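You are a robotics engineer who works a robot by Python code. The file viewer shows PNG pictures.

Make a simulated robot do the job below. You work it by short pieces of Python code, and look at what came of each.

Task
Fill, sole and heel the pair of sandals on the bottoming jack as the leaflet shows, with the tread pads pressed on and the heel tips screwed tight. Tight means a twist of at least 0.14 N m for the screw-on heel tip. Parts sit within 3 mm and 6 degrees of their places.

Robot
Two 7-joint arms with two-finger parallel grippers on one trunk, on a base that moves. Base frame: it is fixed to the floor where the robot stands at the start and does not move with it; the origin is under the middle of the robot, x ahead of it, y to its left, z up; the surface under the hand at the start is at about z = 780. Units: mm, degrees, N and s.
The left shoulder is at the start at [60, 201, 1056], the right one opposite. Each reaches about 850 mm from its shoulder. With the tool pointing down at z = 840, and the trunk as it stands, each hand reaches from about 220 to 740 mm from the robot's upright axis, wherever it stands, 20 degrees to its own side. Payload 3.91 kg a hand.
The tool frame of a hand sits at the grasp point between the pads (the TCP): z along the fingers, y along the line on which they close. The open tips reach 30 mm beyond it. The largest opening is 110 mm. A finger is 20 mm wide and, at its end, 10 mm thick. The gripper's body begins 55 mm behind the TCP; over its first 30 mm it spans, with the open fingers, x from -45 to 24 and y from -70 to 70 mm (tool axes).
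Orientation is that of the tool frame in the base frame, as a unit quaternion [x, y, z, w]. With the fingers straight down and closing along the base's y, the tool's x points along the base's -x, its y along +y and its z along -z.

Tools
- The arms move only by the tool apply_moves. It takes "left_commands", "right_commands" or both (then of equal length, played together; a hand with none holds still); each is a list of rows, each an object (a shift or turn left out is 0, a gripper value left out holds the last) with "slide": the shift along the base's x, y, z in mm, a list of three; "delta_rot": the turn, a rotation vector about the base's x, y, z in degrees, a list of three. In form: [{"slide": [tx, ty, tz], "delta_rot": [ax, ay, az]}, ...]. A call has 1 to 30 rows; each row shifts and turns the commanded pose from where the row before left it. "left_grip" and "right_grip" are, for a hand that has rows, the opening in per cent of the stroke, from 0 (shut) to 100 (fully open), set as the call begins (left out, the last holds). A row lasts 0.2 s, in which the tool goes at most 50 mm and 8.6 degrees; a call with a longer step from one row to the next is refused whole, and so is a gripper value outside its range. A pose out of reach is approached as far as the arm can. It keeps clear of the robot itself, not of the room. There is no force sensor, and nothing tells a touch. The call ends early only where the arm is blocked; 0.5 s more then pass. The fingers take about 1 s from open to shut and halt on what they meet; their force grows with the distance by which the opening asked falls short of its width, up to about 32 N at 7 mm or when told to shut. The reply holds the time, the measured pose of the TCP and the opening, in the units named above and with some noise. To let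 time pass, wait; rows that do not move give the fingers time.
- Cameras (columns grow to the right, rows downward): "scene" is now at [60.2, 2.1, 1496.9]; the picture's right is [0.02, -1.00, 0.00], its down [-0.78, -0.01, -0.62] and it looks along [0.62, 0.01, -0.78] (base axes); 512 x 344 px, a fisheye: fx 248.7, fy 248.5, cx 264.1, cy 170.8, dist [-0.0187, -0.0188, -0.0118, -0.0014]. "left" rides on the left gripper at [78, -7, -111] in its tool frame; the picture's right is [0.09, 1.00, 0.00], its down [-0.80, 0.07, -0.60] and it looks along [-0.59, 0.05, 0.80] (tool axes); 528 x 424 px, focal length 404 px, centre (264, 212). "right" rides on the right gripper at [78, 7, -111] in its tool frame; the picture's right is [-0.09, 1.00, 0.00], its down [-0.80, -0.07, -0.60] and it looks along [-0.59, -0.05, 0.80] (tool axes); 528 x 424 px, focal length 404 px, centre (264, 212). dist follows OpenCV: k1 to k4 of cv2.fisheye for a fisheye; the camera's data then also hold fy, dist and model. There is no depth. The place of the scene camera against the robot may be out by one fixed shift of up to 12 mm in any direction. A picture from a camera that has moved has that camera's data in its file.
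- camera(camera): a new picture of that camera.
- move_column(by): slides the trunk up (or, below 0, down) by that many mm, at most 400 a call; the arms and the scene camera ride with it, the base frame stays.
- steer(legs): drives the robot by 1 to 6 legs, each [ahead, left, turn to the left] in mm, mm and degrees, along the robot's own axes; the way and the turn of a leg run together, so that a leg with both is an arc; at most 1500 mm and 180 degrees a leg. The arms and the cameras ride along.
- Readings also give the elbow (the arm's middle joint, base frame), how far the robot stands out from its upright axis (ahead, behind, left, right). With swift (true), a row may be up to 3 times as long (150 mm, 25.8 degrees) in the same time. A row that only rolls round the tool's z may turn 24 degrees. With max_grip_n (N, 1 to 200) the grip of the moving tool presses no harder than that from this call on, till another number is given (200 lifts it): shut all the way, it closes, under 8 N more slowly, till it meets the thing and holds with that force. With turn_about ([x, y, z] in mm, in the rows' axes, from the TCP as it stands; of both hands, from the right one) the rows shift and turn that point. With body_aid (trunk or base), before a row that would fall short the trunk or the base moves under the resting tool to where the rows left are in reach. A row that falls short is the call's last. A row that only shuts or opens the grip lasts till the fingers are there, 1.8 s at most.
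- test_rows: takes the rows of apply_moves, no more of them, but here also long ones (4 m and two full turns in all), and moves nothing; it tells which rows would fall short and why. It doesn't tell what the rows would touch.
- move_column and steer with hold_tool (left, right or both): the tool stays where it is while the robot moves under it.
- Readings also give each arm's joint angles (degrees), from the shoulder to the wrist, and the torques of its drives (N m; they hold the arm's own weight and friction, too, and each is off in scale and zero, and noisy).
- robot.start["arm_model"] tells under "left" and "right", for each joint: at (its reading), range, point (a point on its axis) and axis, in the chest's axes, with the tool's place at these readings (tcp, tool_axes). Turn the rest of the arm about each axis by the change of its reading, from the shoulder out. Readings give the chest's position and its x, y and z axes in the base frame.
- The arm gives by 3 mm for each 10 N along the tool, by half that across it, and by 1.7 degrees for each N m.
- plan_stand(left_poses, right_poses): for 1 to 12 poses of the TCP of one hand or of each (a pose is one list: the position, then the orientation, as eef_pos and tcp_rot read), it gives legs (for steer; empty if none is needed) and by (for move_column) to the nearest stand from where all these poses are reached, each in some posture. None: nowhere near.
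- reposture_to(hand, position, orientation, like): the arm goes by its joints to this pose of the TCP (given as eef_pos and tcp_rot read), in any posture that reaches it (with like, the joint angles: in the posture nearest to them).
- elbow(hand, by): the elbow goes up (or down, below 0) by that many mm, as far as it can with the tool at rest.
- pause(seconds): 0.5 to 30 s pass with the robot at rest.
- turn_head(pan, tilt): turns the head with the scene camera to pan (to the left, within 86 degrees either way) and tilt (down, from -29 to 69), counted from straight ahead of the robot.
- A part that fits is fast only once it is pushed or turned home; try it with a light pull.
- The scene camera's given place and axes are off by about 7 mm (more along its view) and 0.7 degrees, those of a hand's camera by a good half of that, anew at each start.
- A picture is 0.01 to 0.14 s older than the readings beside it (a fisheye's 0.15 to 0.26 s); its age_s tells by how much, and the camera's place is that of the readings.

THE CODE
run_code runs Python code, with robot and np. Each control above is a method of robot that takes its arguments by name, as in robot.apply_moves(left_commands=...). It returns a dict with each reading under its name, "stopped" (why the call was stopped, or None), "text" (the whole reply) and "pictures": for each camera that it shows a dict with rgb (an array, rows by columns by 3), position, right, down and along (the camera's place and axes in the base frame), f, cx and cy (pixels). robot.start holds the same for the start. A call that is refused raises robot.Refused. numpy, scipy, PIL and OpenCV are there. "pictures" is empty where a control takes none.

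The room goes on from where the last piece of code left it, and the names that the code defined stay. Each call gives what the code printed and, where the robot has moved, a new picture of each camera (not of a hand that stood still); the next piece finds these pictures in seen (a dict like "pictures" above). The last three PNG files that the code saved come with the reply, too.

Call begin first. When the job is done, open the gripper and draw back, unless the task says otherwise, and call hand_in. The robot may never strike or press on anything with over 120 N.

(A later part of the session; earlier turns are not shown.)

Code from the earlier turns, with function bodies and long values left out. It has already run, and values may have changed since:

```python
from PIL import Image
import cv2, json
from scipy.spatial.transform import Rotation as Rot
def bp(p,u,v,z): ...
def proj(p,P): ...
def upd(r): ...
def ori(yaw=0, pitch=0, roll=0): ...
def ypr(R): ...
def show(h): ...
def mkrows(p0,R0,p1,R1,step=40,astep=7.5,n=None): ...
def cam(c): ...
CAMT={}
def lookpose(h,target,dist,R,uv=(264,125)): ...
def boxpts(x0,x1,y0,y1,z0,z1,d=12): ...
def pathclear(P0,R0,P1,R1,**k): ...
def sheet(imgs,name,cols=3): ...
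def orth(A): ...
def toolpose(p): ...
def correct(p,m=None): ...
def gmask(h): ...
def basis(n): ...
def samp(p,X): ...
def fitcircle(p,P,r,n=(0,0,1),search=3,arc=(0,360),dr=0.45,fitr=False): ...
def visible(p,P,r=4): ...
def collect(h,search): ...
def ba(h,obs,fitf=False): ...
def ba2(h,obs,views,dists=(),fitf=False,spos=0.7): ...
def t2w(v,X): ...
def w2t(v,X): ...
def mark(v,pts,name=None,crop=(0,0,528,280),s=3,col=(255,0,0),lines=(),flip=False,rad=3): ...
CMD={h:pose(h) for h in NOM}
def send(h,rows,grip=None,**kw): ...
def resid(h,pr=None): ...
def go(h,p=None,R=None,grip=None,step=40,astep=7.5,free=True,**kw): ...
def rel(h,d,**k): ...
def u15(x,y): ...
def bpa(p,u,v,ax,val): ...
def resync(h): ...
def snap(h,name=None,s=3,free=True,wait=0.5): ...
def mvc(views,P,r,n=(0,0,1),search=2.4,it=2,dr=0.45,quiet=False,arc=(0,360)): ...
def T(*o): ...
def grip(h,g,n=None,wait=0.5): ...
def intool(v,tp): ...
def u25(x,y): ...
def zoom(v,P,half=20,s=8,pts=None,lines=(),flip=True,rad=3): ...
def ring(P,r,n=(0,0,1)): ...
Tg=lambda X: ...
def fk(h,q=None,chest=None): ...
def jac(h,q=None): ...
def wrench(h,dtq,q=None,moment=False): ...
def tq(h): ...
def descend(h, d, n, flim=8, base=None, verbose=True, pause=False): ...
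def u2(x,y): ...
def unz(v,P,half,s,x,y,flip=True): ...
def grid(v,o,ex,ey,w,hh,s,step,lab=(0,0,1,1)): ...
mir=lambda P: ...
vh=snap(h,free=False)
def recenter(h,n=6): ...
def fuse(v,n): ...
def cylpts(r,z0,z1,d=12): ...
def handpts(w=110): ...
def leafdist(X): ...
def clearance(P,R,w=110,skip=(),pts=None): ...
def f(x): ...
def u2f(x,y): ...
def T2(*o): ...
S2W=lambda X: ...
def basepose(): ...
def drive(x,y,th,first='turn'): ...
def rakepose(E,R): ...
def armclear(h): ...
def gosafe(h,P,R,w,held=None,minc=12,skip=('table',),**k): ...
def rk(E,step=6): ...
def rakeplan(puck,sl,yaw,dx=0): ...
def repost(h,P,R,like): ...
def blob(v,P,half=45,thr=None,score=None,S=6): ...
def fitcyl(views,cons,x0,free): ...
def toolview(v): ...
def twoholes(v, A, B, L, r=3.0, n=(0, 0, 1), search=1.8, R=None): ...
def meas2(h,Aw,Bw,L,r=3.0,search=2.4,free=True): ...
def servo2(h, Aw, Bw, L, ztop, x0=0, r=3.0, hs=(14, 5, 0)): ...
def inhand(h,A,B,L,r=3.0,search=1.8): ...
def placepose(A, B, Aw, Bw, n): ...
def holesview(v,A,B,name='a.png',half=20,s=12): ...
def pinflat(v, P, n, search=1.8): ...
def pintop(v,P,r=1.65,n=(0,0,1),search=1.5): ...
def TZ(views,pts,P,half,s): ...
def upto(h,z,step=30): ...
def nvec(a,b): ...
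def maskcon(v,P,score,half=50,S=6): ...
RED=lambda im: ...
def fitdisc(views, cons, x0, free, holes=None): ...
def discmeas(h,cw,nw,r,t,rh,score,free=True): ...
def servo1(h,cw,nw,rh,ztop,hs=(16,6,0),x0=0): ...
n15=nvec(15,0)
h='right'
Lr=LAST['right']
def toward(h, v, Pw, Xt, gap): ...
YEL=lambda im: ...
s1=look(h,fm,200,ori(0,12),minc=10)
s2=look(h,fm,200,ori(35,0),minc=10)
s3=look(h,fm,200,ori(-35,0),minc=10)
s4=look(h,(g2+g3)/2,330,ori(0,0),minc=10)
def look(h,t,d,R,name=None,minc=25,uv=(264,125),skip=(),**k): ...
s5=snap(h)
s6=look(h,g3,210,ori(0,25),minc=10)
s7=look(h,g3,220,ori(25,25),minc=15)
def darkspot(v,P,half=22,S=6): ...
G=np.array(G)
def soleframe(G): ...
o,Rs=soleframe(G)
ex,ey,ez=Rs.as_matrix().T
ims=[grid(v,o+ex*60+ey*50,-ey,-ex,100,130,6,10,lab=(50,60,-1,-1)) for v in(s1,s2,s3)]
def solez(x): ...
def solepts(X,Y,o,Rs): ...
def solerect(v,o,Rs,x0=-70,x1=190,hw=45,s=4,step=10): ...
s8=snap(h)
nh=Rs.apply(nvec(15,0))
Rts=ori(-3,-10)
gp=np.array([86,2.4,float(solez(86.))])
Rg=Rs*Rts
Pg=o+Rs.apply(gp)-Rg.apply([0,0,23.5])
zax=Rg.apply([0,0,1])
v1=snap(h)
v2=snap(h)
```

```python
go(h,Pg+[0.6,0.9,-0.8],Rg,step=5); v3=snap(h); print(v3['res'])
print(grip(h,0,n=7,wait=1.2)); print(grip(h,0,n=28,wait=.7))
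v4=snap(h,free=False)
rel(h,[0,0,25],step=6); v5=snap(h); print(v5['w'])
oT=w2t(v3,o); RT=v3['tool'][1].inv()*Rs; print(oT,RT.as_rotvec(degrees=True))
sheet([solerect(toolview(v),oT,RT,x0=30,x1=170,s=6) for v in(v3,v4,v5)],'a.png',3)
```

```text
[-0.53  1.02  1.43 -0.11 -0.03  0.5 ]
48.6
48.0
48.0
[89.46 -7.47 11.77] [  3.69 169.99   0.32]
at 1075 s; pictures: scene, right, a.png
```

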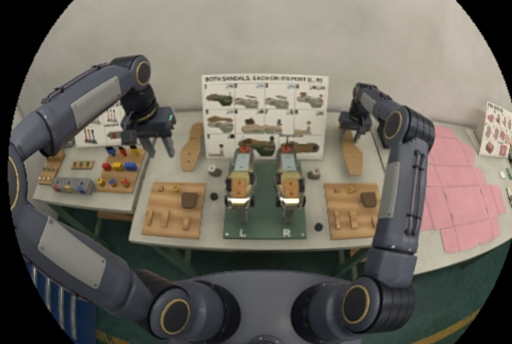

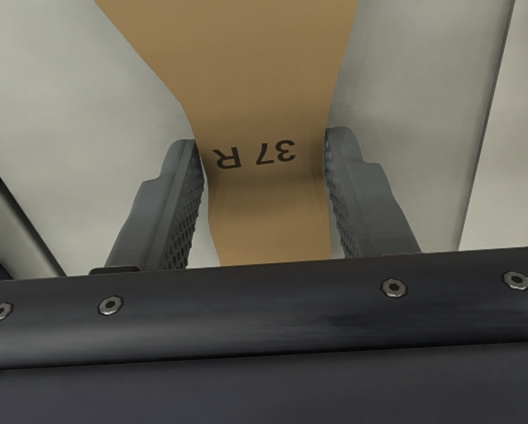

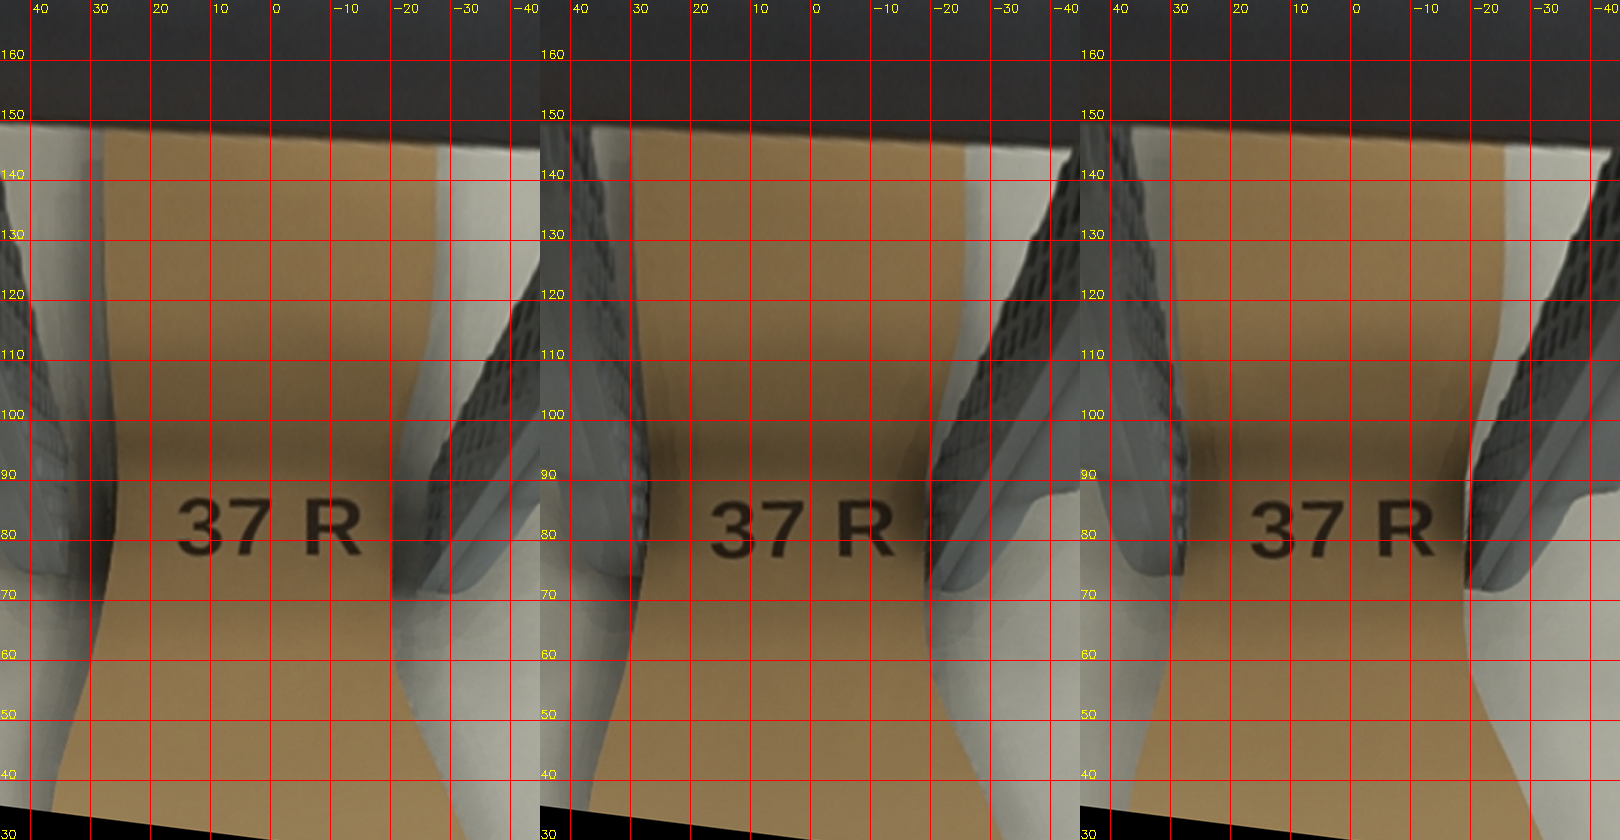

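```python
dR=Rot.from_euler('z',0.85,degrees=True); piv=np.array([82,0,float(solez(82.))])
# sole frame -> tool frame after closing
RT2=RT*dR; oT2=oT+RT.apply(piv+[-0.4,1.2,0.15]-dR.apply(piv))
HS=np.array([[-30,0,0],[0,0,0],[157,0,-52.3]])
xs=np.arange(-64,179,6.); wid=np.interp(xs,[-64,-30,13,60,86,125,155,178],[22,32,39,30,27,28,28,10])
SOLEP=np.vstack([np.c_[xs,k*wid,solez(xs)-3.5] for k in(-1,0,1)])
held=oT2+RT2.apply(SOLEP)
def solepose(h2w,yaw,pitch=0):
    Rw=Rot.from_euler('z',yaw,degrees=True)*Rot.from_euler('y',pitch,degrees=True); R=Rw*RT2.inv(); return np.array(h2w)-R.apply(oT2),R
f2=np.array([484.8,-54.7,961.5]); yawR=np.degrees(np.arctan2(-53.4+54.7,158))
Pf,Rf=solepose([485.4,-54.7,956.5],yawR); print(Pf,ypr(Rf),yawR)
go(h,np.array([740,-300,950.]),Rg); go(h,np.array([600,-290,1010.]),Rf)
print(gosafe(h,Pf+[0,-60,75],Rf,48,held=held))
from scipy.spatial import cKDTree
def hh(Pa,Ra,wa,Pb,Rb,wb,extra=None):
    Xa=Ra.apply(handpts(wa) if extra is None else np.vstack([handpts(wa),extra]))+Pa; Xb=Rb.apply(handpts(wb))+Pb
    return round(float(cKDTree(Xa).query(Xb)[0].min()),1)
```

```text
[576.2  -51.74 952.45] [-2.87 -9.97 -0.  ] 0.47141033310474073
((46.2, 'waR'), (30.4, 'boltR'))
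at 1080 s; pictures: scene, right
```

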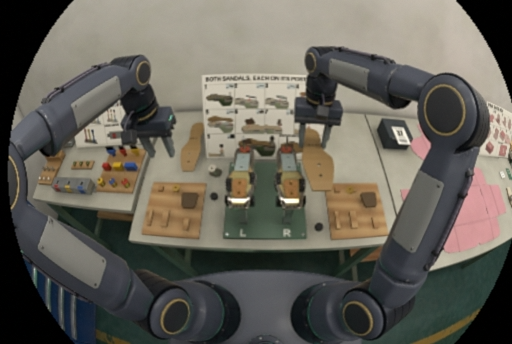

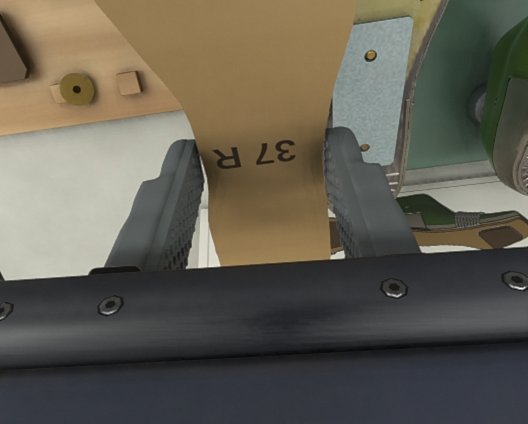

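```python
def obsposes(ho,target,holder,yaws,pitches,dists,uvs,w=110,minh=25,mino=20,extra=None):
    out=[]
    trees=[cKDTree(R.apply(np.vstack([handpts(50)]+([extra] if extra is not None else [])))+P) for P,R in holder]
    for y in yaws:
        for p in pitches:
            for d in dists:
                for uv in uvs:
                    R=ori(y,p); P=lookpose(ho,target,d,R,uv); X=R.apply(handpts(w))+P
                    c1=min(t.query(X)[0].min() for t in trees)
                    if c1<minh: continue
                    c2=clearance(P,R,w=w)
                    if c2[0]<mino: continue
                    C=P+R.apply(CAMT[ho][0]); u=(C-target)/d
                    los=min(t.query(target+u*np.arange(25,d,5)[:,None])[0].min() for t in trees)
                    out.append((y,p,d,uv,round(c1),c2,round(np.degrees(np.arccos(u[2]))),round(np.degrees(np.arctan2(u[1],u[0]))),round(los),P))
                    break
    return out
holder=[(Pf+[0,dy,dz],Rf) for dy,dz in((-36,62),(0,62),(0,30),(0,0))]
tb=Lr['bolt']
res=obsposes('left',tb,holder,(-60,-90,-120,-150),(5,15,25,35,45),(190,220,250,280),[(264,100),(200,80),(330,80),(150,70),(380,70)])
for r in res: print(r)
```

```text
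(-90, 25, 280, (150, 70), 26, (58.5, 'leaflet'), 45, 71, 28, array([ 715.06,   16.23, 1088.17]))
(-90, 35, 280, (150, 70), 31, (52.0, 'leaflet'), 55, 74, 33, array([ 715.06,   37.97, 1074.12]))
(-90, 45, 280, (264, 100), 37, (69.0, 'waL'), 66, 92, 33, array([ 641.58,   69.  , 1048.31]))
(-120, 25, 280, (264, 100), 27, (93.0, 'leaflet'), 46, 63, 31, array([ 683.6 ,   20.03, 1084.59]))
(-120, 35, 250, (330, 80), 27, (81.0, 'waL'), 53, 73, 33, array([ 644.45,   24.66, 1060.76]))
(-120, 35, 280, (264, 100), 43, (76.3, 'leaflet'), 56, 62, 37, array([ 694.05,   38.13, 1068.14]))
(-120, 45, 250, (264, 100), 32, (44.9, 'leaflet'), 66, 62, 41, array([ 690.04,   29.28, 1036.14]))
(-120, 45, 280, (264, 100), 59, (39.8, 'leaflet'), 66, 62, 41, array([ 702.91,   53.49, 1048.31]))
(-150, 25, 250, (264, 100), 29, (52.4, 'wedge'), 46, 33, 38, array([ 696.59,  -21.55, 1063.78]))
(-150, 25, 280, (264, 100), 47, (59.1, 'wedge'), 46, 33, 38, array([ 714.81,   -9.93, 1084.59]))
(-150, 35, 220, (264, 100), 25, (22.5, 'leaflet'), 56, 32, 42, array([ 690.79,  -26.  , 1034.65]))
(-150, 35, 250, (264, 100), 48, (36.9, 'wedge'), 56, 32, 42, array([ 711.85,  -12.74, 1051.4 ]))
(-150, 35, 280, (264, 100), 70, (49.2, 'wedge'), 56, 32, 42, array([ 732.92,    0.52, 1068.14]))
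(-150, 45, 220, (380, 70), 26, (27.5, 'leaflet'), 62, 49, 42, array([ 659.36,   20.33, 1037.23]))
(-150, 45, 280, (200, 80), 85, (24.4, 'leaflet'), 64, 22, 47, array([ 764.74,  -30.31, 1055.84]))
at 1080 s; pictures: none, as the robot has not moved
```

```python
go('right',Pf+[0,-36,63],Rf,step=10)
def goobs(ho,P,R,w=110,minh=22,extra=None,**k):
    oh='right' if ho=='left' else 'left'; P0,R0_=CMD[ho]; rv=(R*R0_.inv()).as_rotvec()
    c=min(hh(*CMD[oh],50,P0+(P-P0)*t,Rot.from_rotvec(rv*t)*R0_,w,extra=extra) for t in np.linspace(0,1,9))
    if c<minh: raise RuntimeError('hands %s'%c)
    gosafe(ho,P,R,w,minc=18,**k); return c
goobs('left',np.array([640,200,1110.]),ori(-60,15),grip=100,extra=held)
OB1=(lookpose('left',tb,285,ori(-90,45),(264,100)),ori(-90,45))
OB2=(lookpose('left',tb,280,ori(-120,25),(264,100)),ori(-120,25))
OB3=(lookpose('left',tb,270,ori(-150,25),(264,100)),ori(-150,25))
O=[]
for P,R in(OB1,OB2,OB3):
    print(goobs('left',P,R,extra=held)); O.append(snap('left')); show('left'); print(armclear('left'))
vh=snap('right')
h3w=t2w(vh,oT2+RT2.apply(HS[2])); print(h3w)
sheet([zoom(v,(tb+h3w)/2,half=60,s=5,pts=[tb,h3w]) for v in O],'a.png',3)
```

```text
84.1
left pos [ 641.36   72.15 1050.8 ] ypr [-89.73  45.04   0.18] w 110.0 q [6.9, 37.7, 18.9, 79.5, 15.2, 61.3, -89.2]
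('elbow', array([ 364.,  325., 1298.]), 'axis to leaflet', 252)
63.4
left pos [ 684.52   18.84 1085.6 ] ypr [-119.8    25.24   -0.02] w 110.0 q [-13.3, 57.6, 15.1, 36.7, -6.1, 97.3, -95.4]
('elbow', array([ 437.,  208., 1249.]), 'axis to leaflet', 213)
Traceback (most recent call last):
  File "code153", line 13, in <module>
    print(goobs('left',P,R,extra=held)); O.append(snap('left')); show('left'); print(armclear('left'))
          ~~~~~^^^^^^^^^^^^^^^^^^^^^^^
  File "code153", line 6, in goobs
    gosafe(ho,P,R,w,minc=18,**k); return c
    ~~~~~~^^^^^^^^^^^^^^^^^^^^^^
  File "code77", line 10, in gosafe
    if 'every row' not in t: raise RuntimeError(t)
                             ^^^^^^^^^^^^^^^^^^^^^
RuntimeError: left hand would fall short: row 1 (row 1: joint 6 at its end (1 is at the shoulder); short by 23.0 mm and 16.0 degrees; no clear posture reaches the last pose from here; it does with the base 100.0 mm ahead and 0.0 to the left; it does with the tool turned by [4.0, -28.0, 9.0] degrees about the base axes; with body_aid the robot looks for a place from which the rows are in reach)
at 1087 s; pictures: scene, right, left
```

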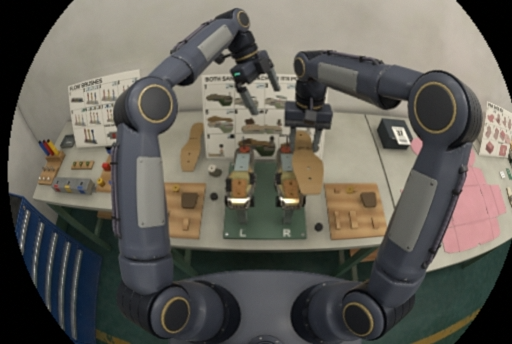

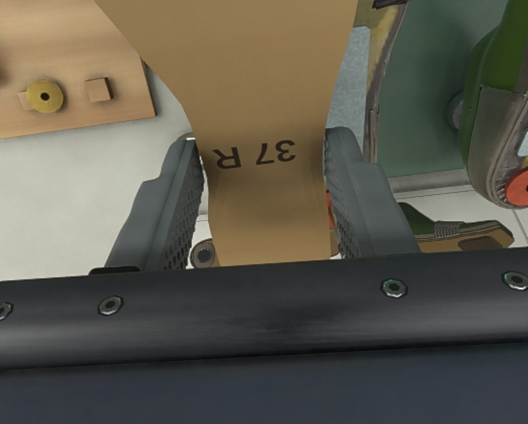

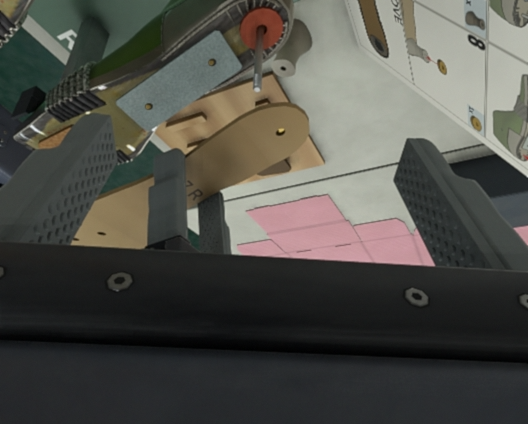

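```python
vh=snap('right')
h3w=t2w(vh,oT2+RT2.apply(HS[2])); print(h3w,vh['res'])
Zc=(tb+h3w)/2
sheet([zoom(v,Zc,half=45,s=9,pts=[tb,h3w]) for v in O],'a.png',2)
sheet([mark(v,[tb,h3w]+[t2w(vh,oT2+RT2.apply(x)) for x in HS[:2]]+[Lr['f1'],Lr['f2']],s=2,flip=True) for v in O],'b.png',1)
```

```text
[642.2  -89.73 967.7 ] [-0.45 -0.56  1.08 -0.12 -0.01  0.03]
at 1087 s; pictures: scene, a.png, b.png
```

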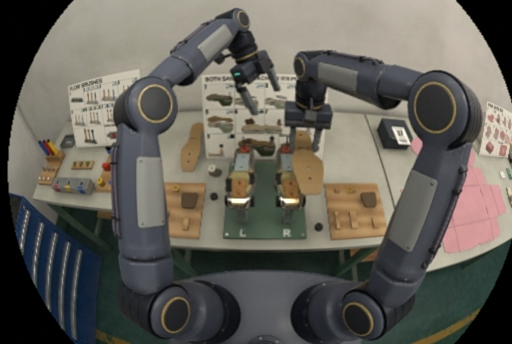

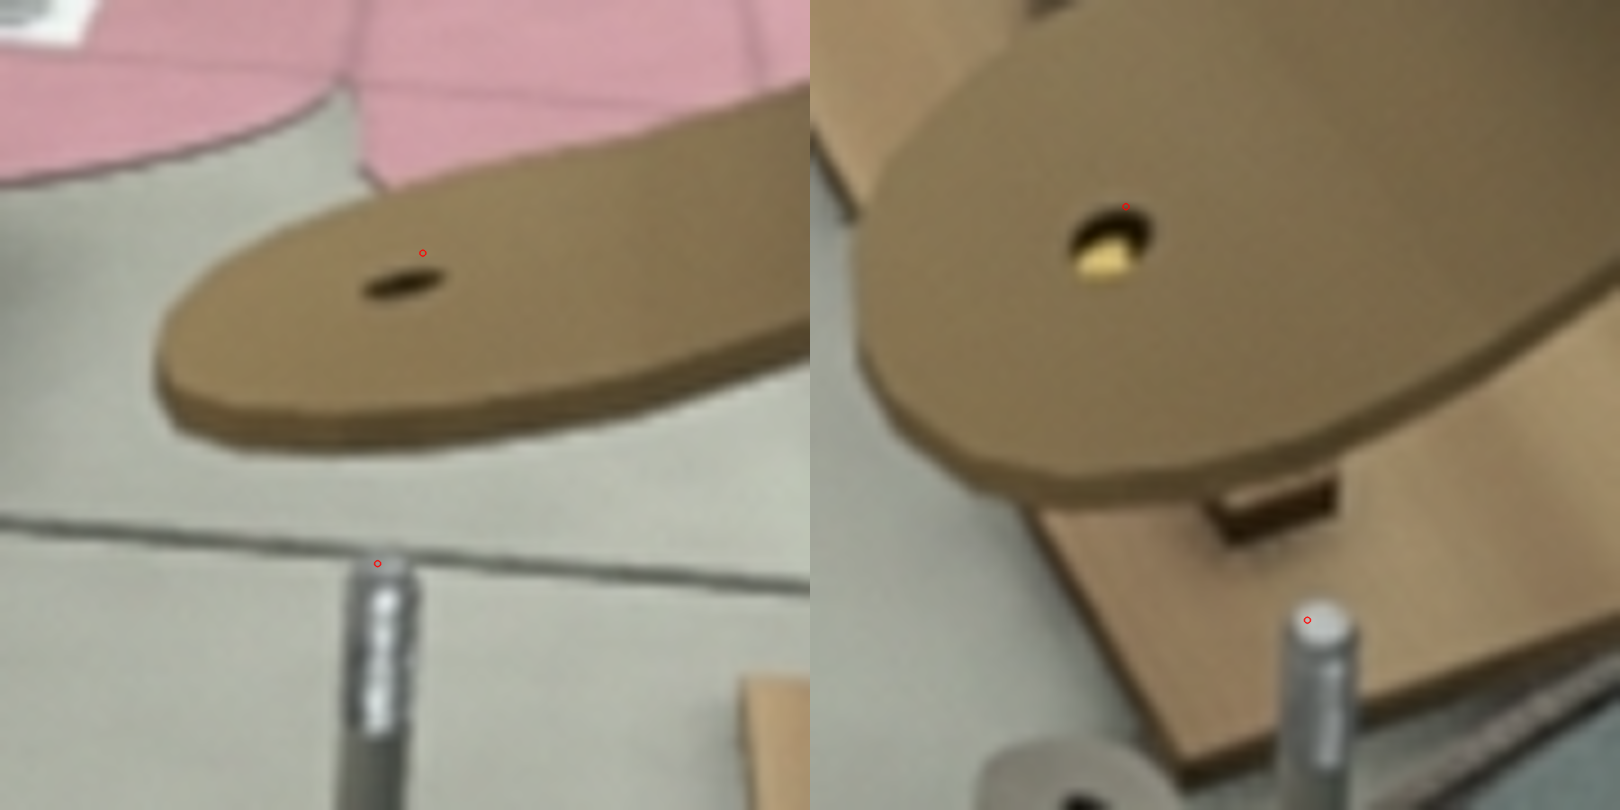

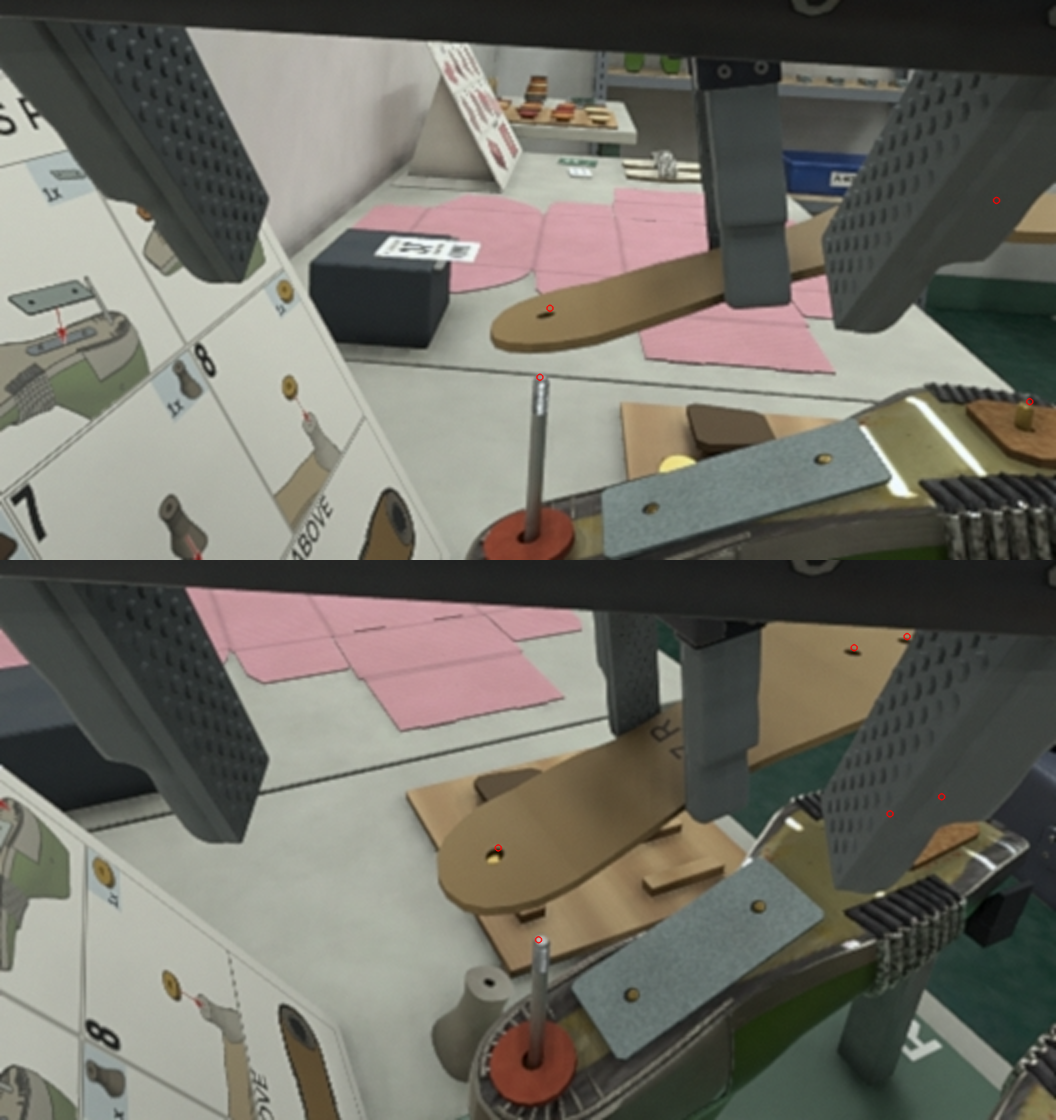

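```python
hw=TZ(O,[(403,284),(1110,245)],Zc,45,9)
bw=TZ(O,[(384,567),(1322,622)],Zc,45,9)
print(hw-bw,h3w-tb)
for v in O: print(fitcircle(v,hw,3.45,n15,search=1.2,dr=.6),v['res'])
v=O[1]
for X in HS[:2]:
    p=t2w(vh,oT2+RT2.apply(X)); u=darkspot(v,p-[0,0,2.5],half=9); print(p,u,proj(v,p),bpa(v,*u,0,p[0]),bpa(v,*u,1,p[1]),bp(v,*u,p[2]))
mark(O[0],[],'a.png',crop=(130,100,300,200),s=6,flip=True)
```

```text
[643.76 -88.95 965.01] [0.1, 0.1]
[642.65 -52.18 957.21] [0.1, 0.1]
[  1.1  -36.77   7.8 ] [ -1.1  -36.53  10.8 ]
(array([643.65, -89.19, 965.04]), 3.45, np.float64(7.989235063637702)) [ 0.37 -1.5   0.59 -0.03 -0.14  0.42]
(array([643.71, -89.27, 965.02]), 3.45, np.float64(9.465526790773737)) [ 1.07 -1.5   1.24 -0.19  0.23  0.25]
[ 455.2   -91.25 1019.98] [ 67.27 238.5 ] [[ 73.93 241.22]] [ 455.2   -84.44 1020.36] [ 445.92  -91.25 1015.94] [ 454.4   -85.03 1019.98]
[ 485.2   -90.99 1019.98] [101.14 233.12] [[100.4  235.64]] [ 485.2   -91.11 1017.67] [ 485.34  -90.99 1017.75] [ 489.45  -87.5  1019.98]
at 1087 s; pictures: a.png
```

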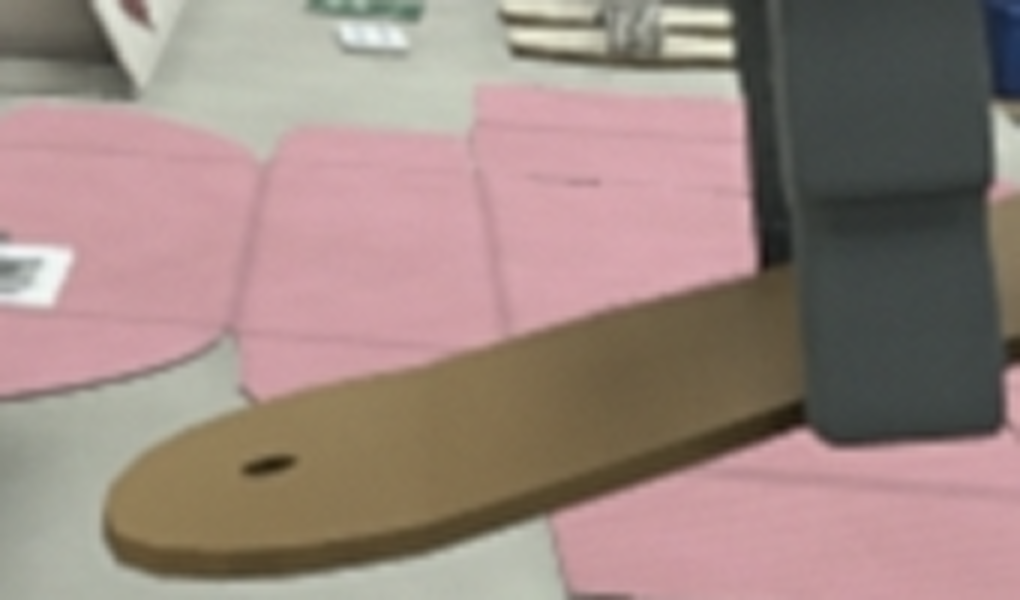

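```python
h='right'
vo=O[1]; bw2=fitcircle(vo,bw,2.05,search=.6,dr=.5)[0]; hw2=fitcircle(vo,hw,3.45,n15,search=1.2,dr=.6)[0]; print(bw2,hw2)
def osnap(ho,ref):
    # new picture of the resting observer, with the pose of the reference view
    p=cam(ho); q={k:ref[k] for k in('position','right','down','along','f','cx','cy','h')}; q['rgb']=p['rgb']; return q
rel(h,[-1.05,36.95,0],step=8)
upd(robot.pause(seconds=.5)); q=osnap('left',vo)
c=fitcircle(q,[bw2[0],bw2[1],hw2[2]],3.45,n15,search=1.8,dr=.6); print(c, c[0]-bw2)
Image.fromarray(zoom(q,bw2,half=45,s=9,pts=[bw2,c[0],bw2-[0,0,30]],lines=[ring([bw2[0],bw2[1],hw2[2]],3.45,n15)])).save('a.png')
```

```text
[642.63 -52.2  957.21] [643.71 -89.27 965.02]
(array([643.01, -52.97, 964.92]), 3.45, np.float64(7.73283535340548)) [ 0.39 -0.77  7.71]
at 1089 s; pictures: scene, right, a.png
```

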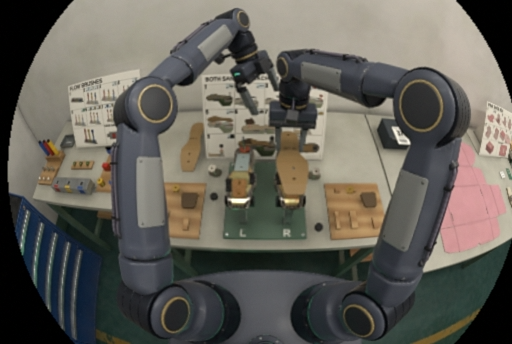

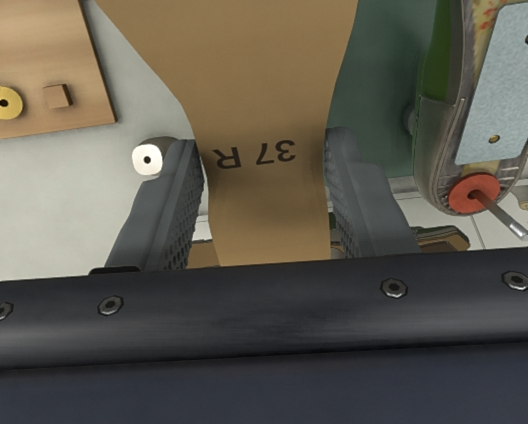

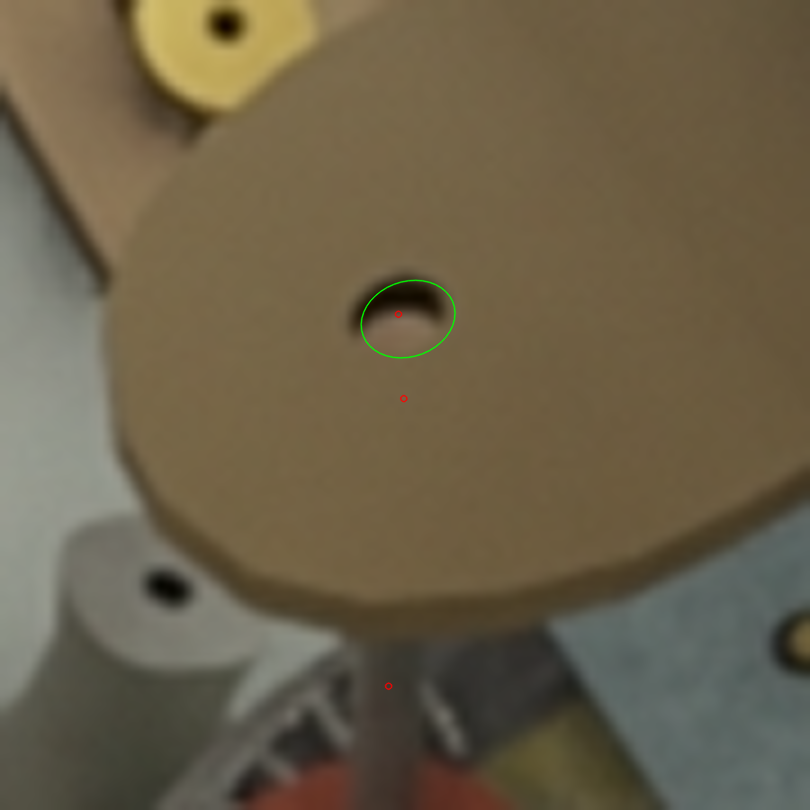

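```python
rel(h,[-0.35,0.7,-2],step=2); t0=tq(h)
ims=[]
def shot(zh):
    upd(robot.pause(seconds=.5)); q=osnap('left',vo); C=np.array([bw2[0],bw2[1],zh]); ims.append(zoom(q,C,half=20,s=12,pts=[bw2],lines=[ring(C,3.45,n15)])); return q
shot(hw2[2]-2)
ok=descend(h,[0,0,-1],3,flim=2.5,base=t0); shot(hw2[2]-5)
if ok: ok=descend(h,[0,0,-1],4,flim=2.5,base=t0); shot(hw2[2]-9)
print(ok); sheet(ims,'a.png',3)
```

```text
[ 574.8   -50.09 1012.45] res [-0.37 -1.6  -0.35] F [-0.1  0.1  0.4]
[ 574.8   -50.09 1011.45] res [-0.59 -0.77  1.05] F [-0.1  0.2  0.5]
[ 574.8   -50.09 1010.45] res [-0.06 -0.22  0.75] F [-0.1  0.   0.4]
[ 574.8   -50.09 1009.45] res [-0.29 -1.1   2.05] F [-0.1  0.1  0.4]
[ 574.8   -50.09 1008.45] res [0.32 0.49 1.45] F [-0.  -0.1  0.7]
[ 574.8   -50.09 1007.45] res [0.16 0.34 1.25] F [-0.   0.1  0.7]
[ 574.8   -50.09 1006.45] res [ 2.29 -0.8   1.55] F [-0.   0.1  0.4]
True
at 1094 s; pictures: scene, right, a.png
```

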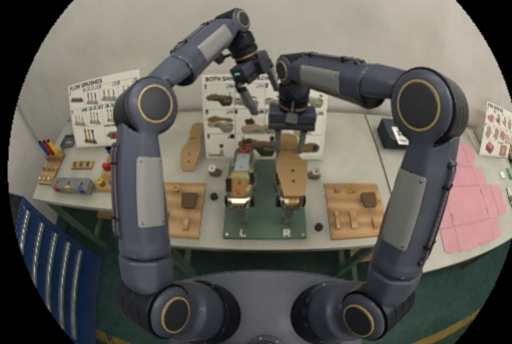

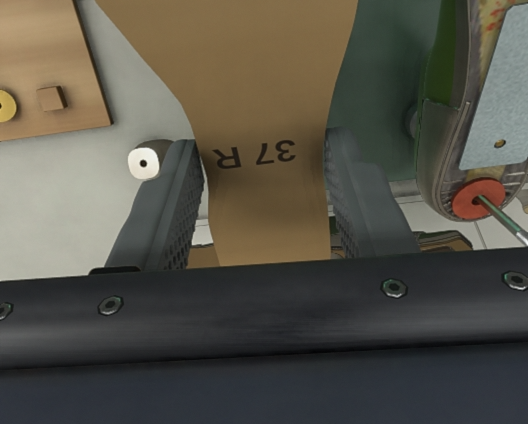

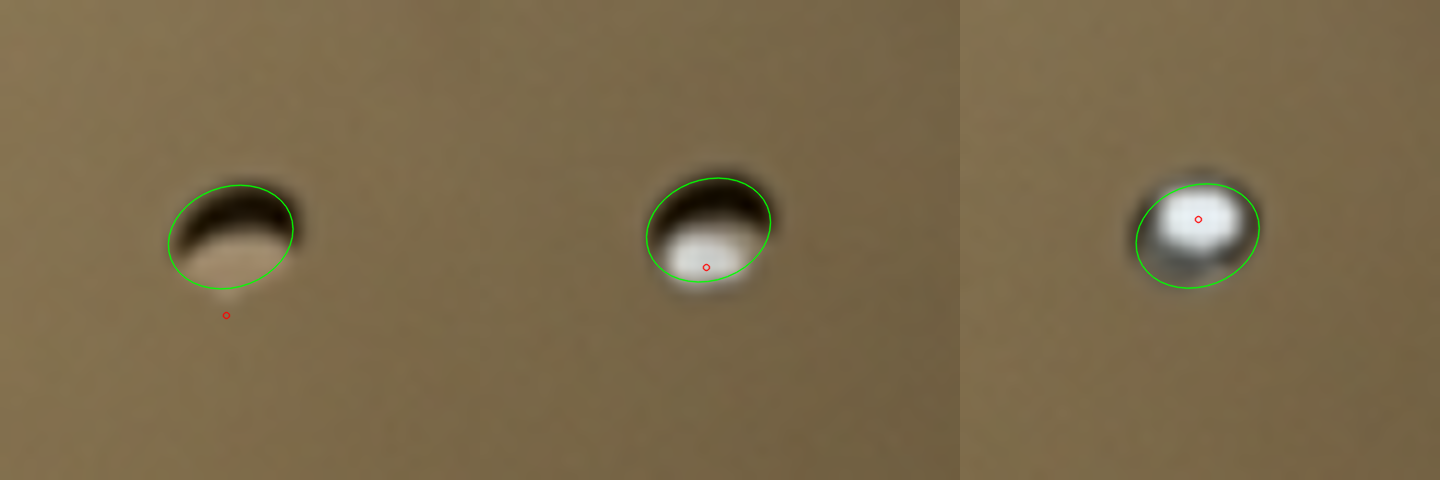

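```python
ims=[]
ok=descend(h,[-0.025,0,-2.5],7,flim=2.5,base=t0); shot(hw2[2]-9-17.5)
if ok: ok=descend(h,[-0.025,0,-2.5],7,flim=2.5,base=t0); shot(hw2[2]-9-35)
print(ok); sheet(ims,'a.png',3)
```

```text
[ 574.78  -50.09 1003.95] res [ 0.5  -0.22  0.95] F [-0.1  0.2  0.2]
[ 574.75  -50.09 1001.45] res [ 0.52 -0.53  0.45] F [-0.   0.2 -0.3]
[574.73 -50.09 998.95] res [0.32 0.3  1.95] F [-0.   0.1  0.4]
[574.7  -50.09 996.45] res [ 1.14 -0.43  0.55] F [-0.1  0.1  0.2]
[574.68 -50.09 993.95] res [-0.24 -0.75  0.65] F [-0.   0.1  0.3]
[574.65 -50.09 991.45] res [ 0.2  -1.34  1.95] F [-0.1  0.2  0.2]
[574.63 -50.09 988.95] res [ 0.17 -1.75  0.75] F [0.1 0.  0.3]
[574.6  -50.09 986.45] res [ 0.54 -0.59  1.35] F [-0.1  0.1 -0.6]
[574.58 -50.09 983.95] res [-0.55  0.69  1.75] F [ 0.  -0.1  0.4]
[574.55 -50.09 981.45] res [ 1.25 -0.52  1.65] F [0.  0.2 0.1]
[574.53 -50.09 978.95] res [ 0.32 -1.34  2.75] F [0.1 0.1 0.6]
[574.5  -50.09 976.45] res [1.4  0.29 1.15] F [0.1 0.2 0.4]
[574.48 -50.09 973.95] res [-0.51 -0.57  0.55] F [ 0.1 -0.  -0. ]
[574.45 -50.09 971.45] res [ 0.11 -0.69  1.35] F [-0.1  0.   0.5]
True
at 1103 s; pictures: scene, right, a.png
```

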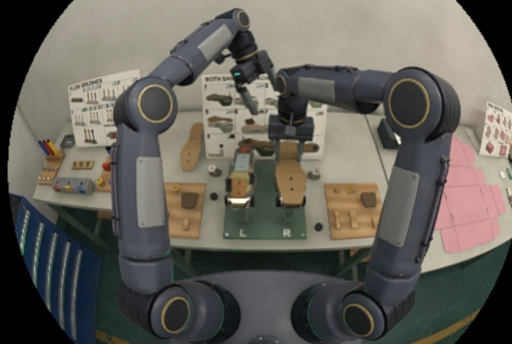

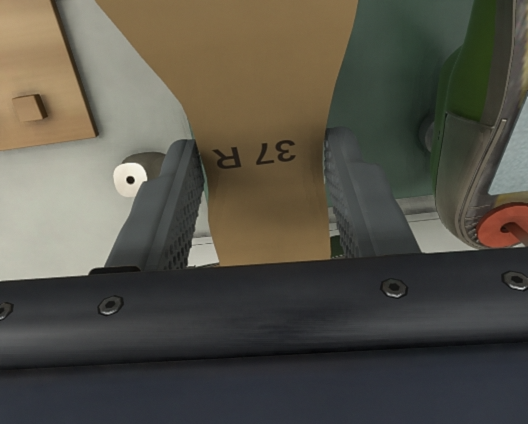

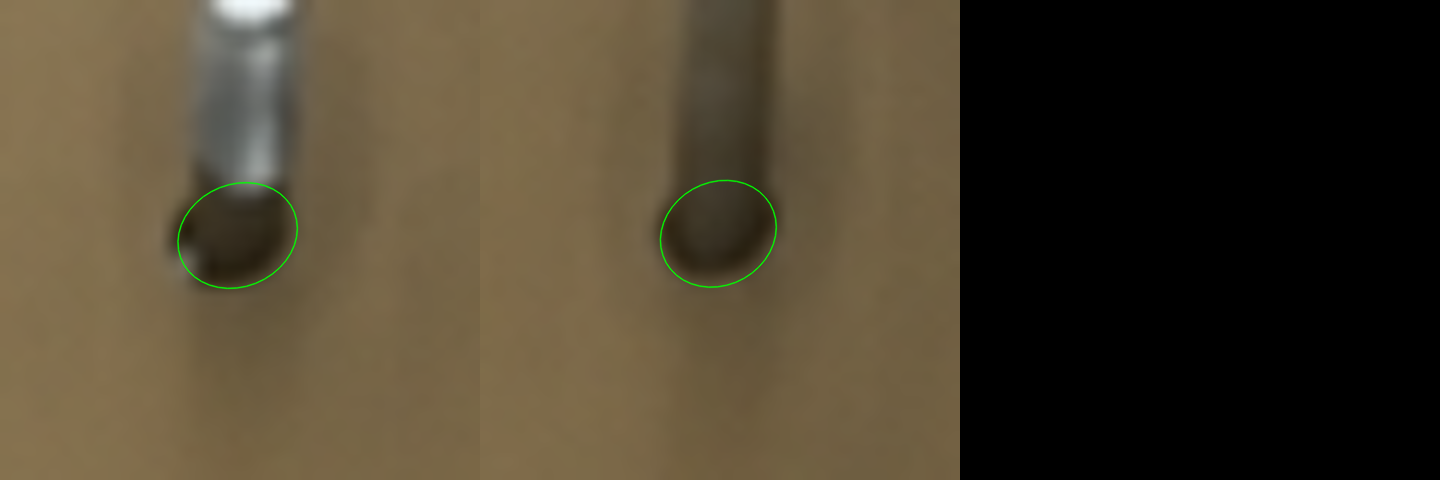

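```python
tf=np.array([470,-54.7,968.])
holder=[(CMD['right'][0]+[0,0,dz],Rf) for dz in(0,-20)]
res=obsposes('left',tf,holder,(-90,-65,-40,-25),(45,55,60),(200,230),[(264,100)],extra=held,minh=18)
for r in res: print(r, robot.test_rows(left_commands=mkrows(*CMD['left'],r[-1],ori(r[0],r[1]),n=1))['text'][:60])
```

```text
(-90, 45, 200, (264, 100), 20, (36.7, 'lastR'), 66, 92, 11, array([ 470.82,   -5.57, 1026.95])) every row is in reach
(-90, 45, 230, (264, 100), 26, (53.4, 'lastR'), 66, 92, 11, array([ 469.87,   21.83, 1039.12])) every row is in reach
(-90, 55, 200, (264, 100), 21, (30.1, 'lastR'), 76, 92, 5, array([ 470.82,    3.92, 1017.52])) every row is in reach
(-90, 55, 230, (264, 100), 27, (43.3, 'lastL'), 76, 92, 5, array([ 469.87,   33.02, 1024.75])) every row is in reach
(-90, 60, 200, (264, 100), 21, (26.6, 'lastR'), 81, 92, 2, array([ 470.82,    8.01, 1012.23])) every row is in reach
(-90, 60, 230, (264, 100), 27, (36.7, 'lastL'), 81, 92, 2, array([ 469.87,   37.63, 1016.89])) every row is in reach
(-65, 45, 200, (264, 100), 31, (36.9, 'lastR'), 66, 117, 11, array([ 449.98,   -9.83, 1026.95])) every row is in reach
(-65, 45, 230, (264, 100), 48, (49.3, 'lastL'), 66, 117, 11, array([ 437.54,   14.6 , 1039.12])) every row is in reach
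(-65, 55, 200, (264, 100), 27, (30.7, 'lastR'), 76, 117, 6, array([ 445.97,   -1.23, 1017.52])) every row is in reach
(-65, 55, 230, (264, 100), 43, (37.4, 'lastL'), 76, 117, 6, array([ 432.81,   24.74, 1024.75])) every row is in reach
(-65, 60, 200, (264, 100), 25, (27.4, 'lastR'), 81, 117, 3, array([ 444.24,    2.48, 1012.23])) every row is in reach
(-65, 60, 230, (264, 100), 41, (31.2, 'lastL'), 81, 117, 3, array([ 430.86,   28.92, 1016.89])) every row is in reach
(-40, 45, 200, (264, 100), 29, (36.7, 'lastR'), 66, 142, 14, array([ 432.89,  -22.5 , 1026.95])) every row is in reach
(-40, 45, 230, (264, 100), 51, (48.8, 'lastL'), 66, 142, 14, array([ 411.29,   -5.61, 1039.12])) every row is in reach
(-40, 55, 200, (264, 100), 26, (30.6, 'lastR'), 76, 142, 7, array([ 425.62,  -16.4 , 1017.52])) every row is in reach
(-40, 55, 230, (264, 100), 47, (37.4, 'lastL'), 76, 142, 7, array([ 402.72,    1.58, 1024.75])) every row is in reach
(-40, 60, 200, (264, 100), 24, (27.4, 'lastR'), 81, 142, 4, array([ 422.49,  -13.77, 1012.23])) every row is in reach
(-40, 60, 230, (264, 100), 45, (31.2, 'lastL'), 81, 142, 4, array([ 399.19,    4.55, 1016.89])) left hand would fall short: row 1 (row 1: joint 4 at its end
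(-25, 45, 200, (264, 100), 30, (36.7, 'lastR'), 66, 157, 10, array([ 425.82,  -33.2 , 1026.95])) every row is in reach
(-25, 45, 230, (264, 100), 49, (49.2, 'lastL'), 66, 157, 10, array([ 400.58,  -22.48, 1039.12])) every row is in reach
(-25, 55, 200, (264, 100), 25, (30.1, 'lastR'), 76, 157, 9, array([ 417.22,  -29.19, 1017.52])) every row is in reach
(-25, 55, 230, (264, 100), 45, (37.5, 'lastL'), 76, 157, 9, array([ 390.44,  -17.75, 1024.75])) every row is in reach
(-25, 60, 200, (264, 100), 22, (26.6, 'lastR'), 81, 157, 5, array([ 413.51,  -27.46, 1012.23])) every row is in reach
(-25, 60, 230, (264, 100), 43, (31.3, 'lastL'), 81, 157, 5, array([ 386.26,  -15.8 , 1016.89])) every row is in reach
at 1103 s; pictures: scene
```

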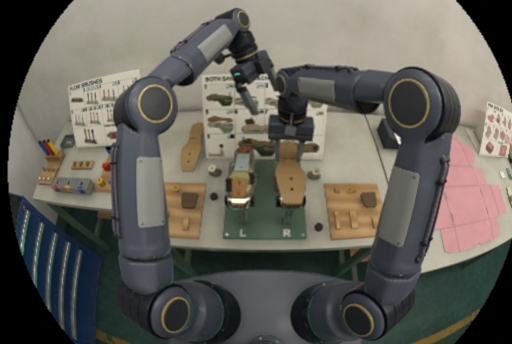

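```python
goobs('left',np.array([640,130,1100.]),ori(-90,35),extra=held)
goobs('left',np.array([490,130,1080.]),ori(-90,50),extra=held)
O=[]
for y,p in((-90,53),(-30,51)):
    R=ori(y,p); print(goobs('left',lookpose('left',tf,228,R,(264,100)),R,extra=held)); O.append(snap('left')); show('left')
hp=[CMD['right'][0]+Rf.apply(oT2+RT2.apply(x)) for x in HS[:2]]; print(hp)
sheet([zoom(v,tf,half=55,s=7,pts=hp+[Lr['f1'],Lr['f2']]) for v in O],'a.png',2)
```

```text
25.7
left pos [ 471.67   29.42 1027.  ] ypr [-89.73  52.88  -0.29] w 110.0 q [13.1, 20.9, 26.1, 119.9, 36.9, 40.9, -107.3]
26.8
left pos [ 399.82  -15.73 1030.8 ] ypr [-30.02  51.11   0.24] w 110.0 q [-10.3, 18.6, 54.6, 143.4, 77.9, -46.2, -67.7]
[array([453.65, -53.3 , 975.5 ]), array([483.65, -53.05, 975.5 ])]
at 1111 s; pictures: scene, left, a.png
```

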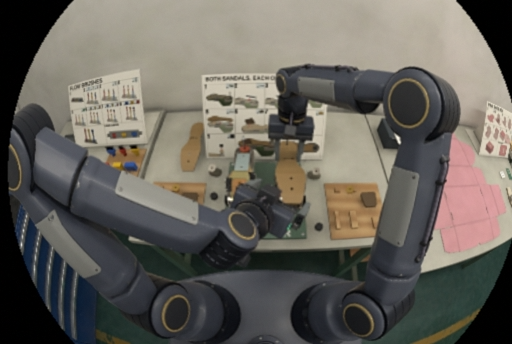

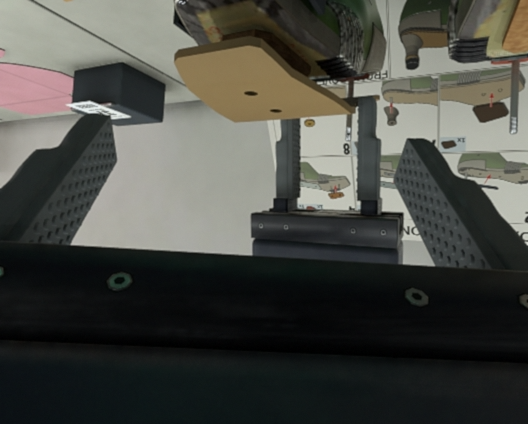

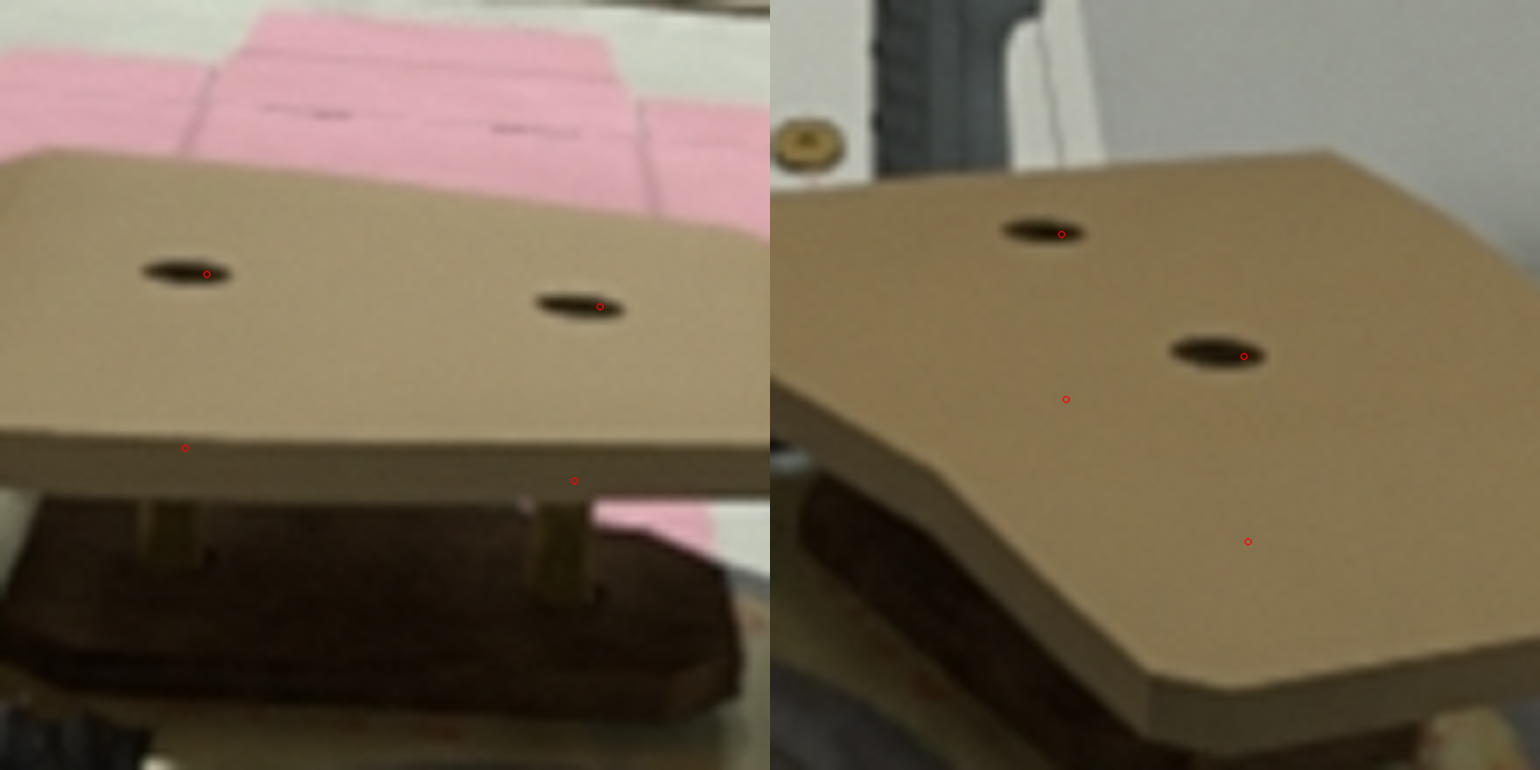

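```python
rel('right',[0,0,5],step=3,free=False)
P,R=CMD['left']; print(goobs('left',P+[0,0,-14],R,extra=held,minh=15)); vo=snap('left')
hp=[CMD['right'][0]+Rf.apply(oT2+RT2.apply(x)) for x in HS[:2]]
im=zoom(vo,tf,half=45,s=10,pts=hp+[Lr['f1'],Lr['f2']]); Image.fromarray((255*(im/255.)**.6).astype(np.uint8)).save('a.png')
```

```text
34.7
at 1113 s; pictures: scene, right, left, a.png
```

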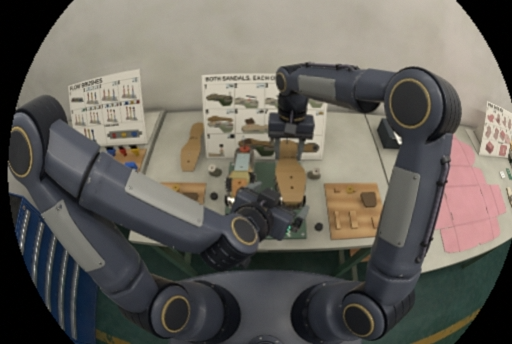

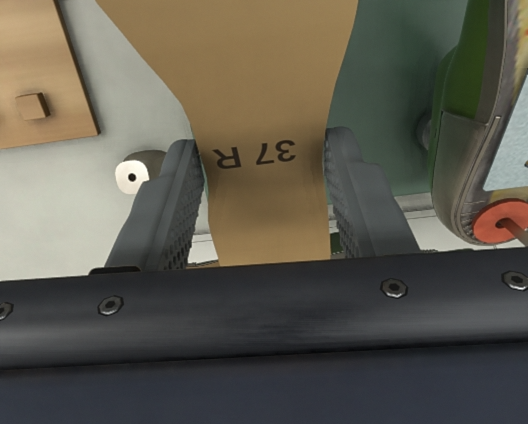

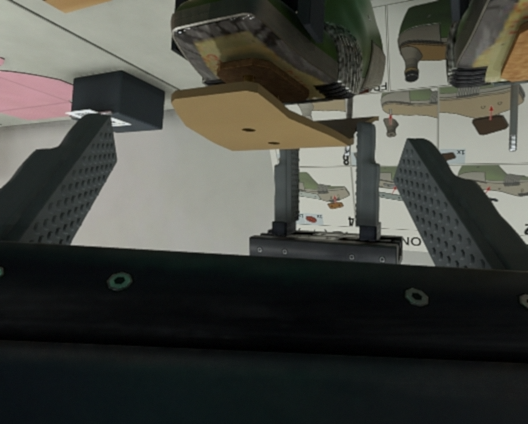

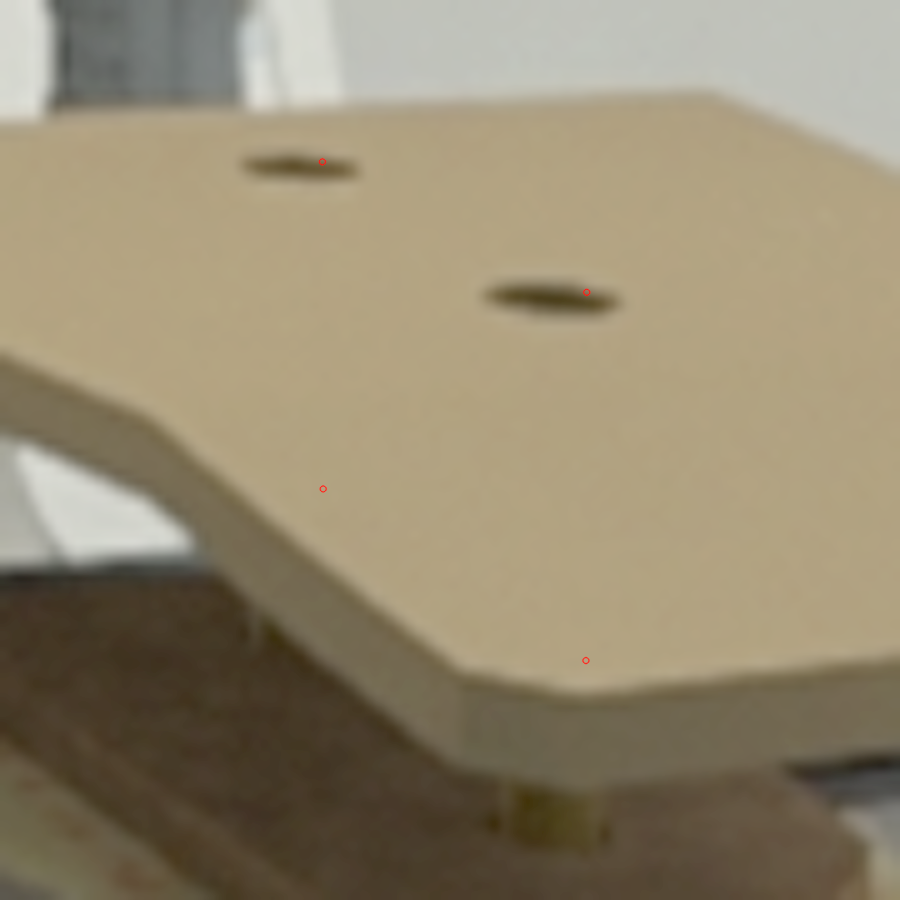

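```python
pb=bpa(vo,*unz(vo,tf,45,10,552,815),0,454.8); h1=bpa(vo,*unz(vo,tf,45,10,552,299),0,455.2); h2=bpa(vo,*unz(vo,tf,45,10,299,167),0,485.2)
print(pb,h1,h2,h1-pb)
```

```text
[454.8  -53.87 953.67] [455.2  -52.26 979.81] [485.2  -52.39 979.87] [ 0.4   1.61 26.14]
at 1113 s; pictures: none, as the robot has not moved
```

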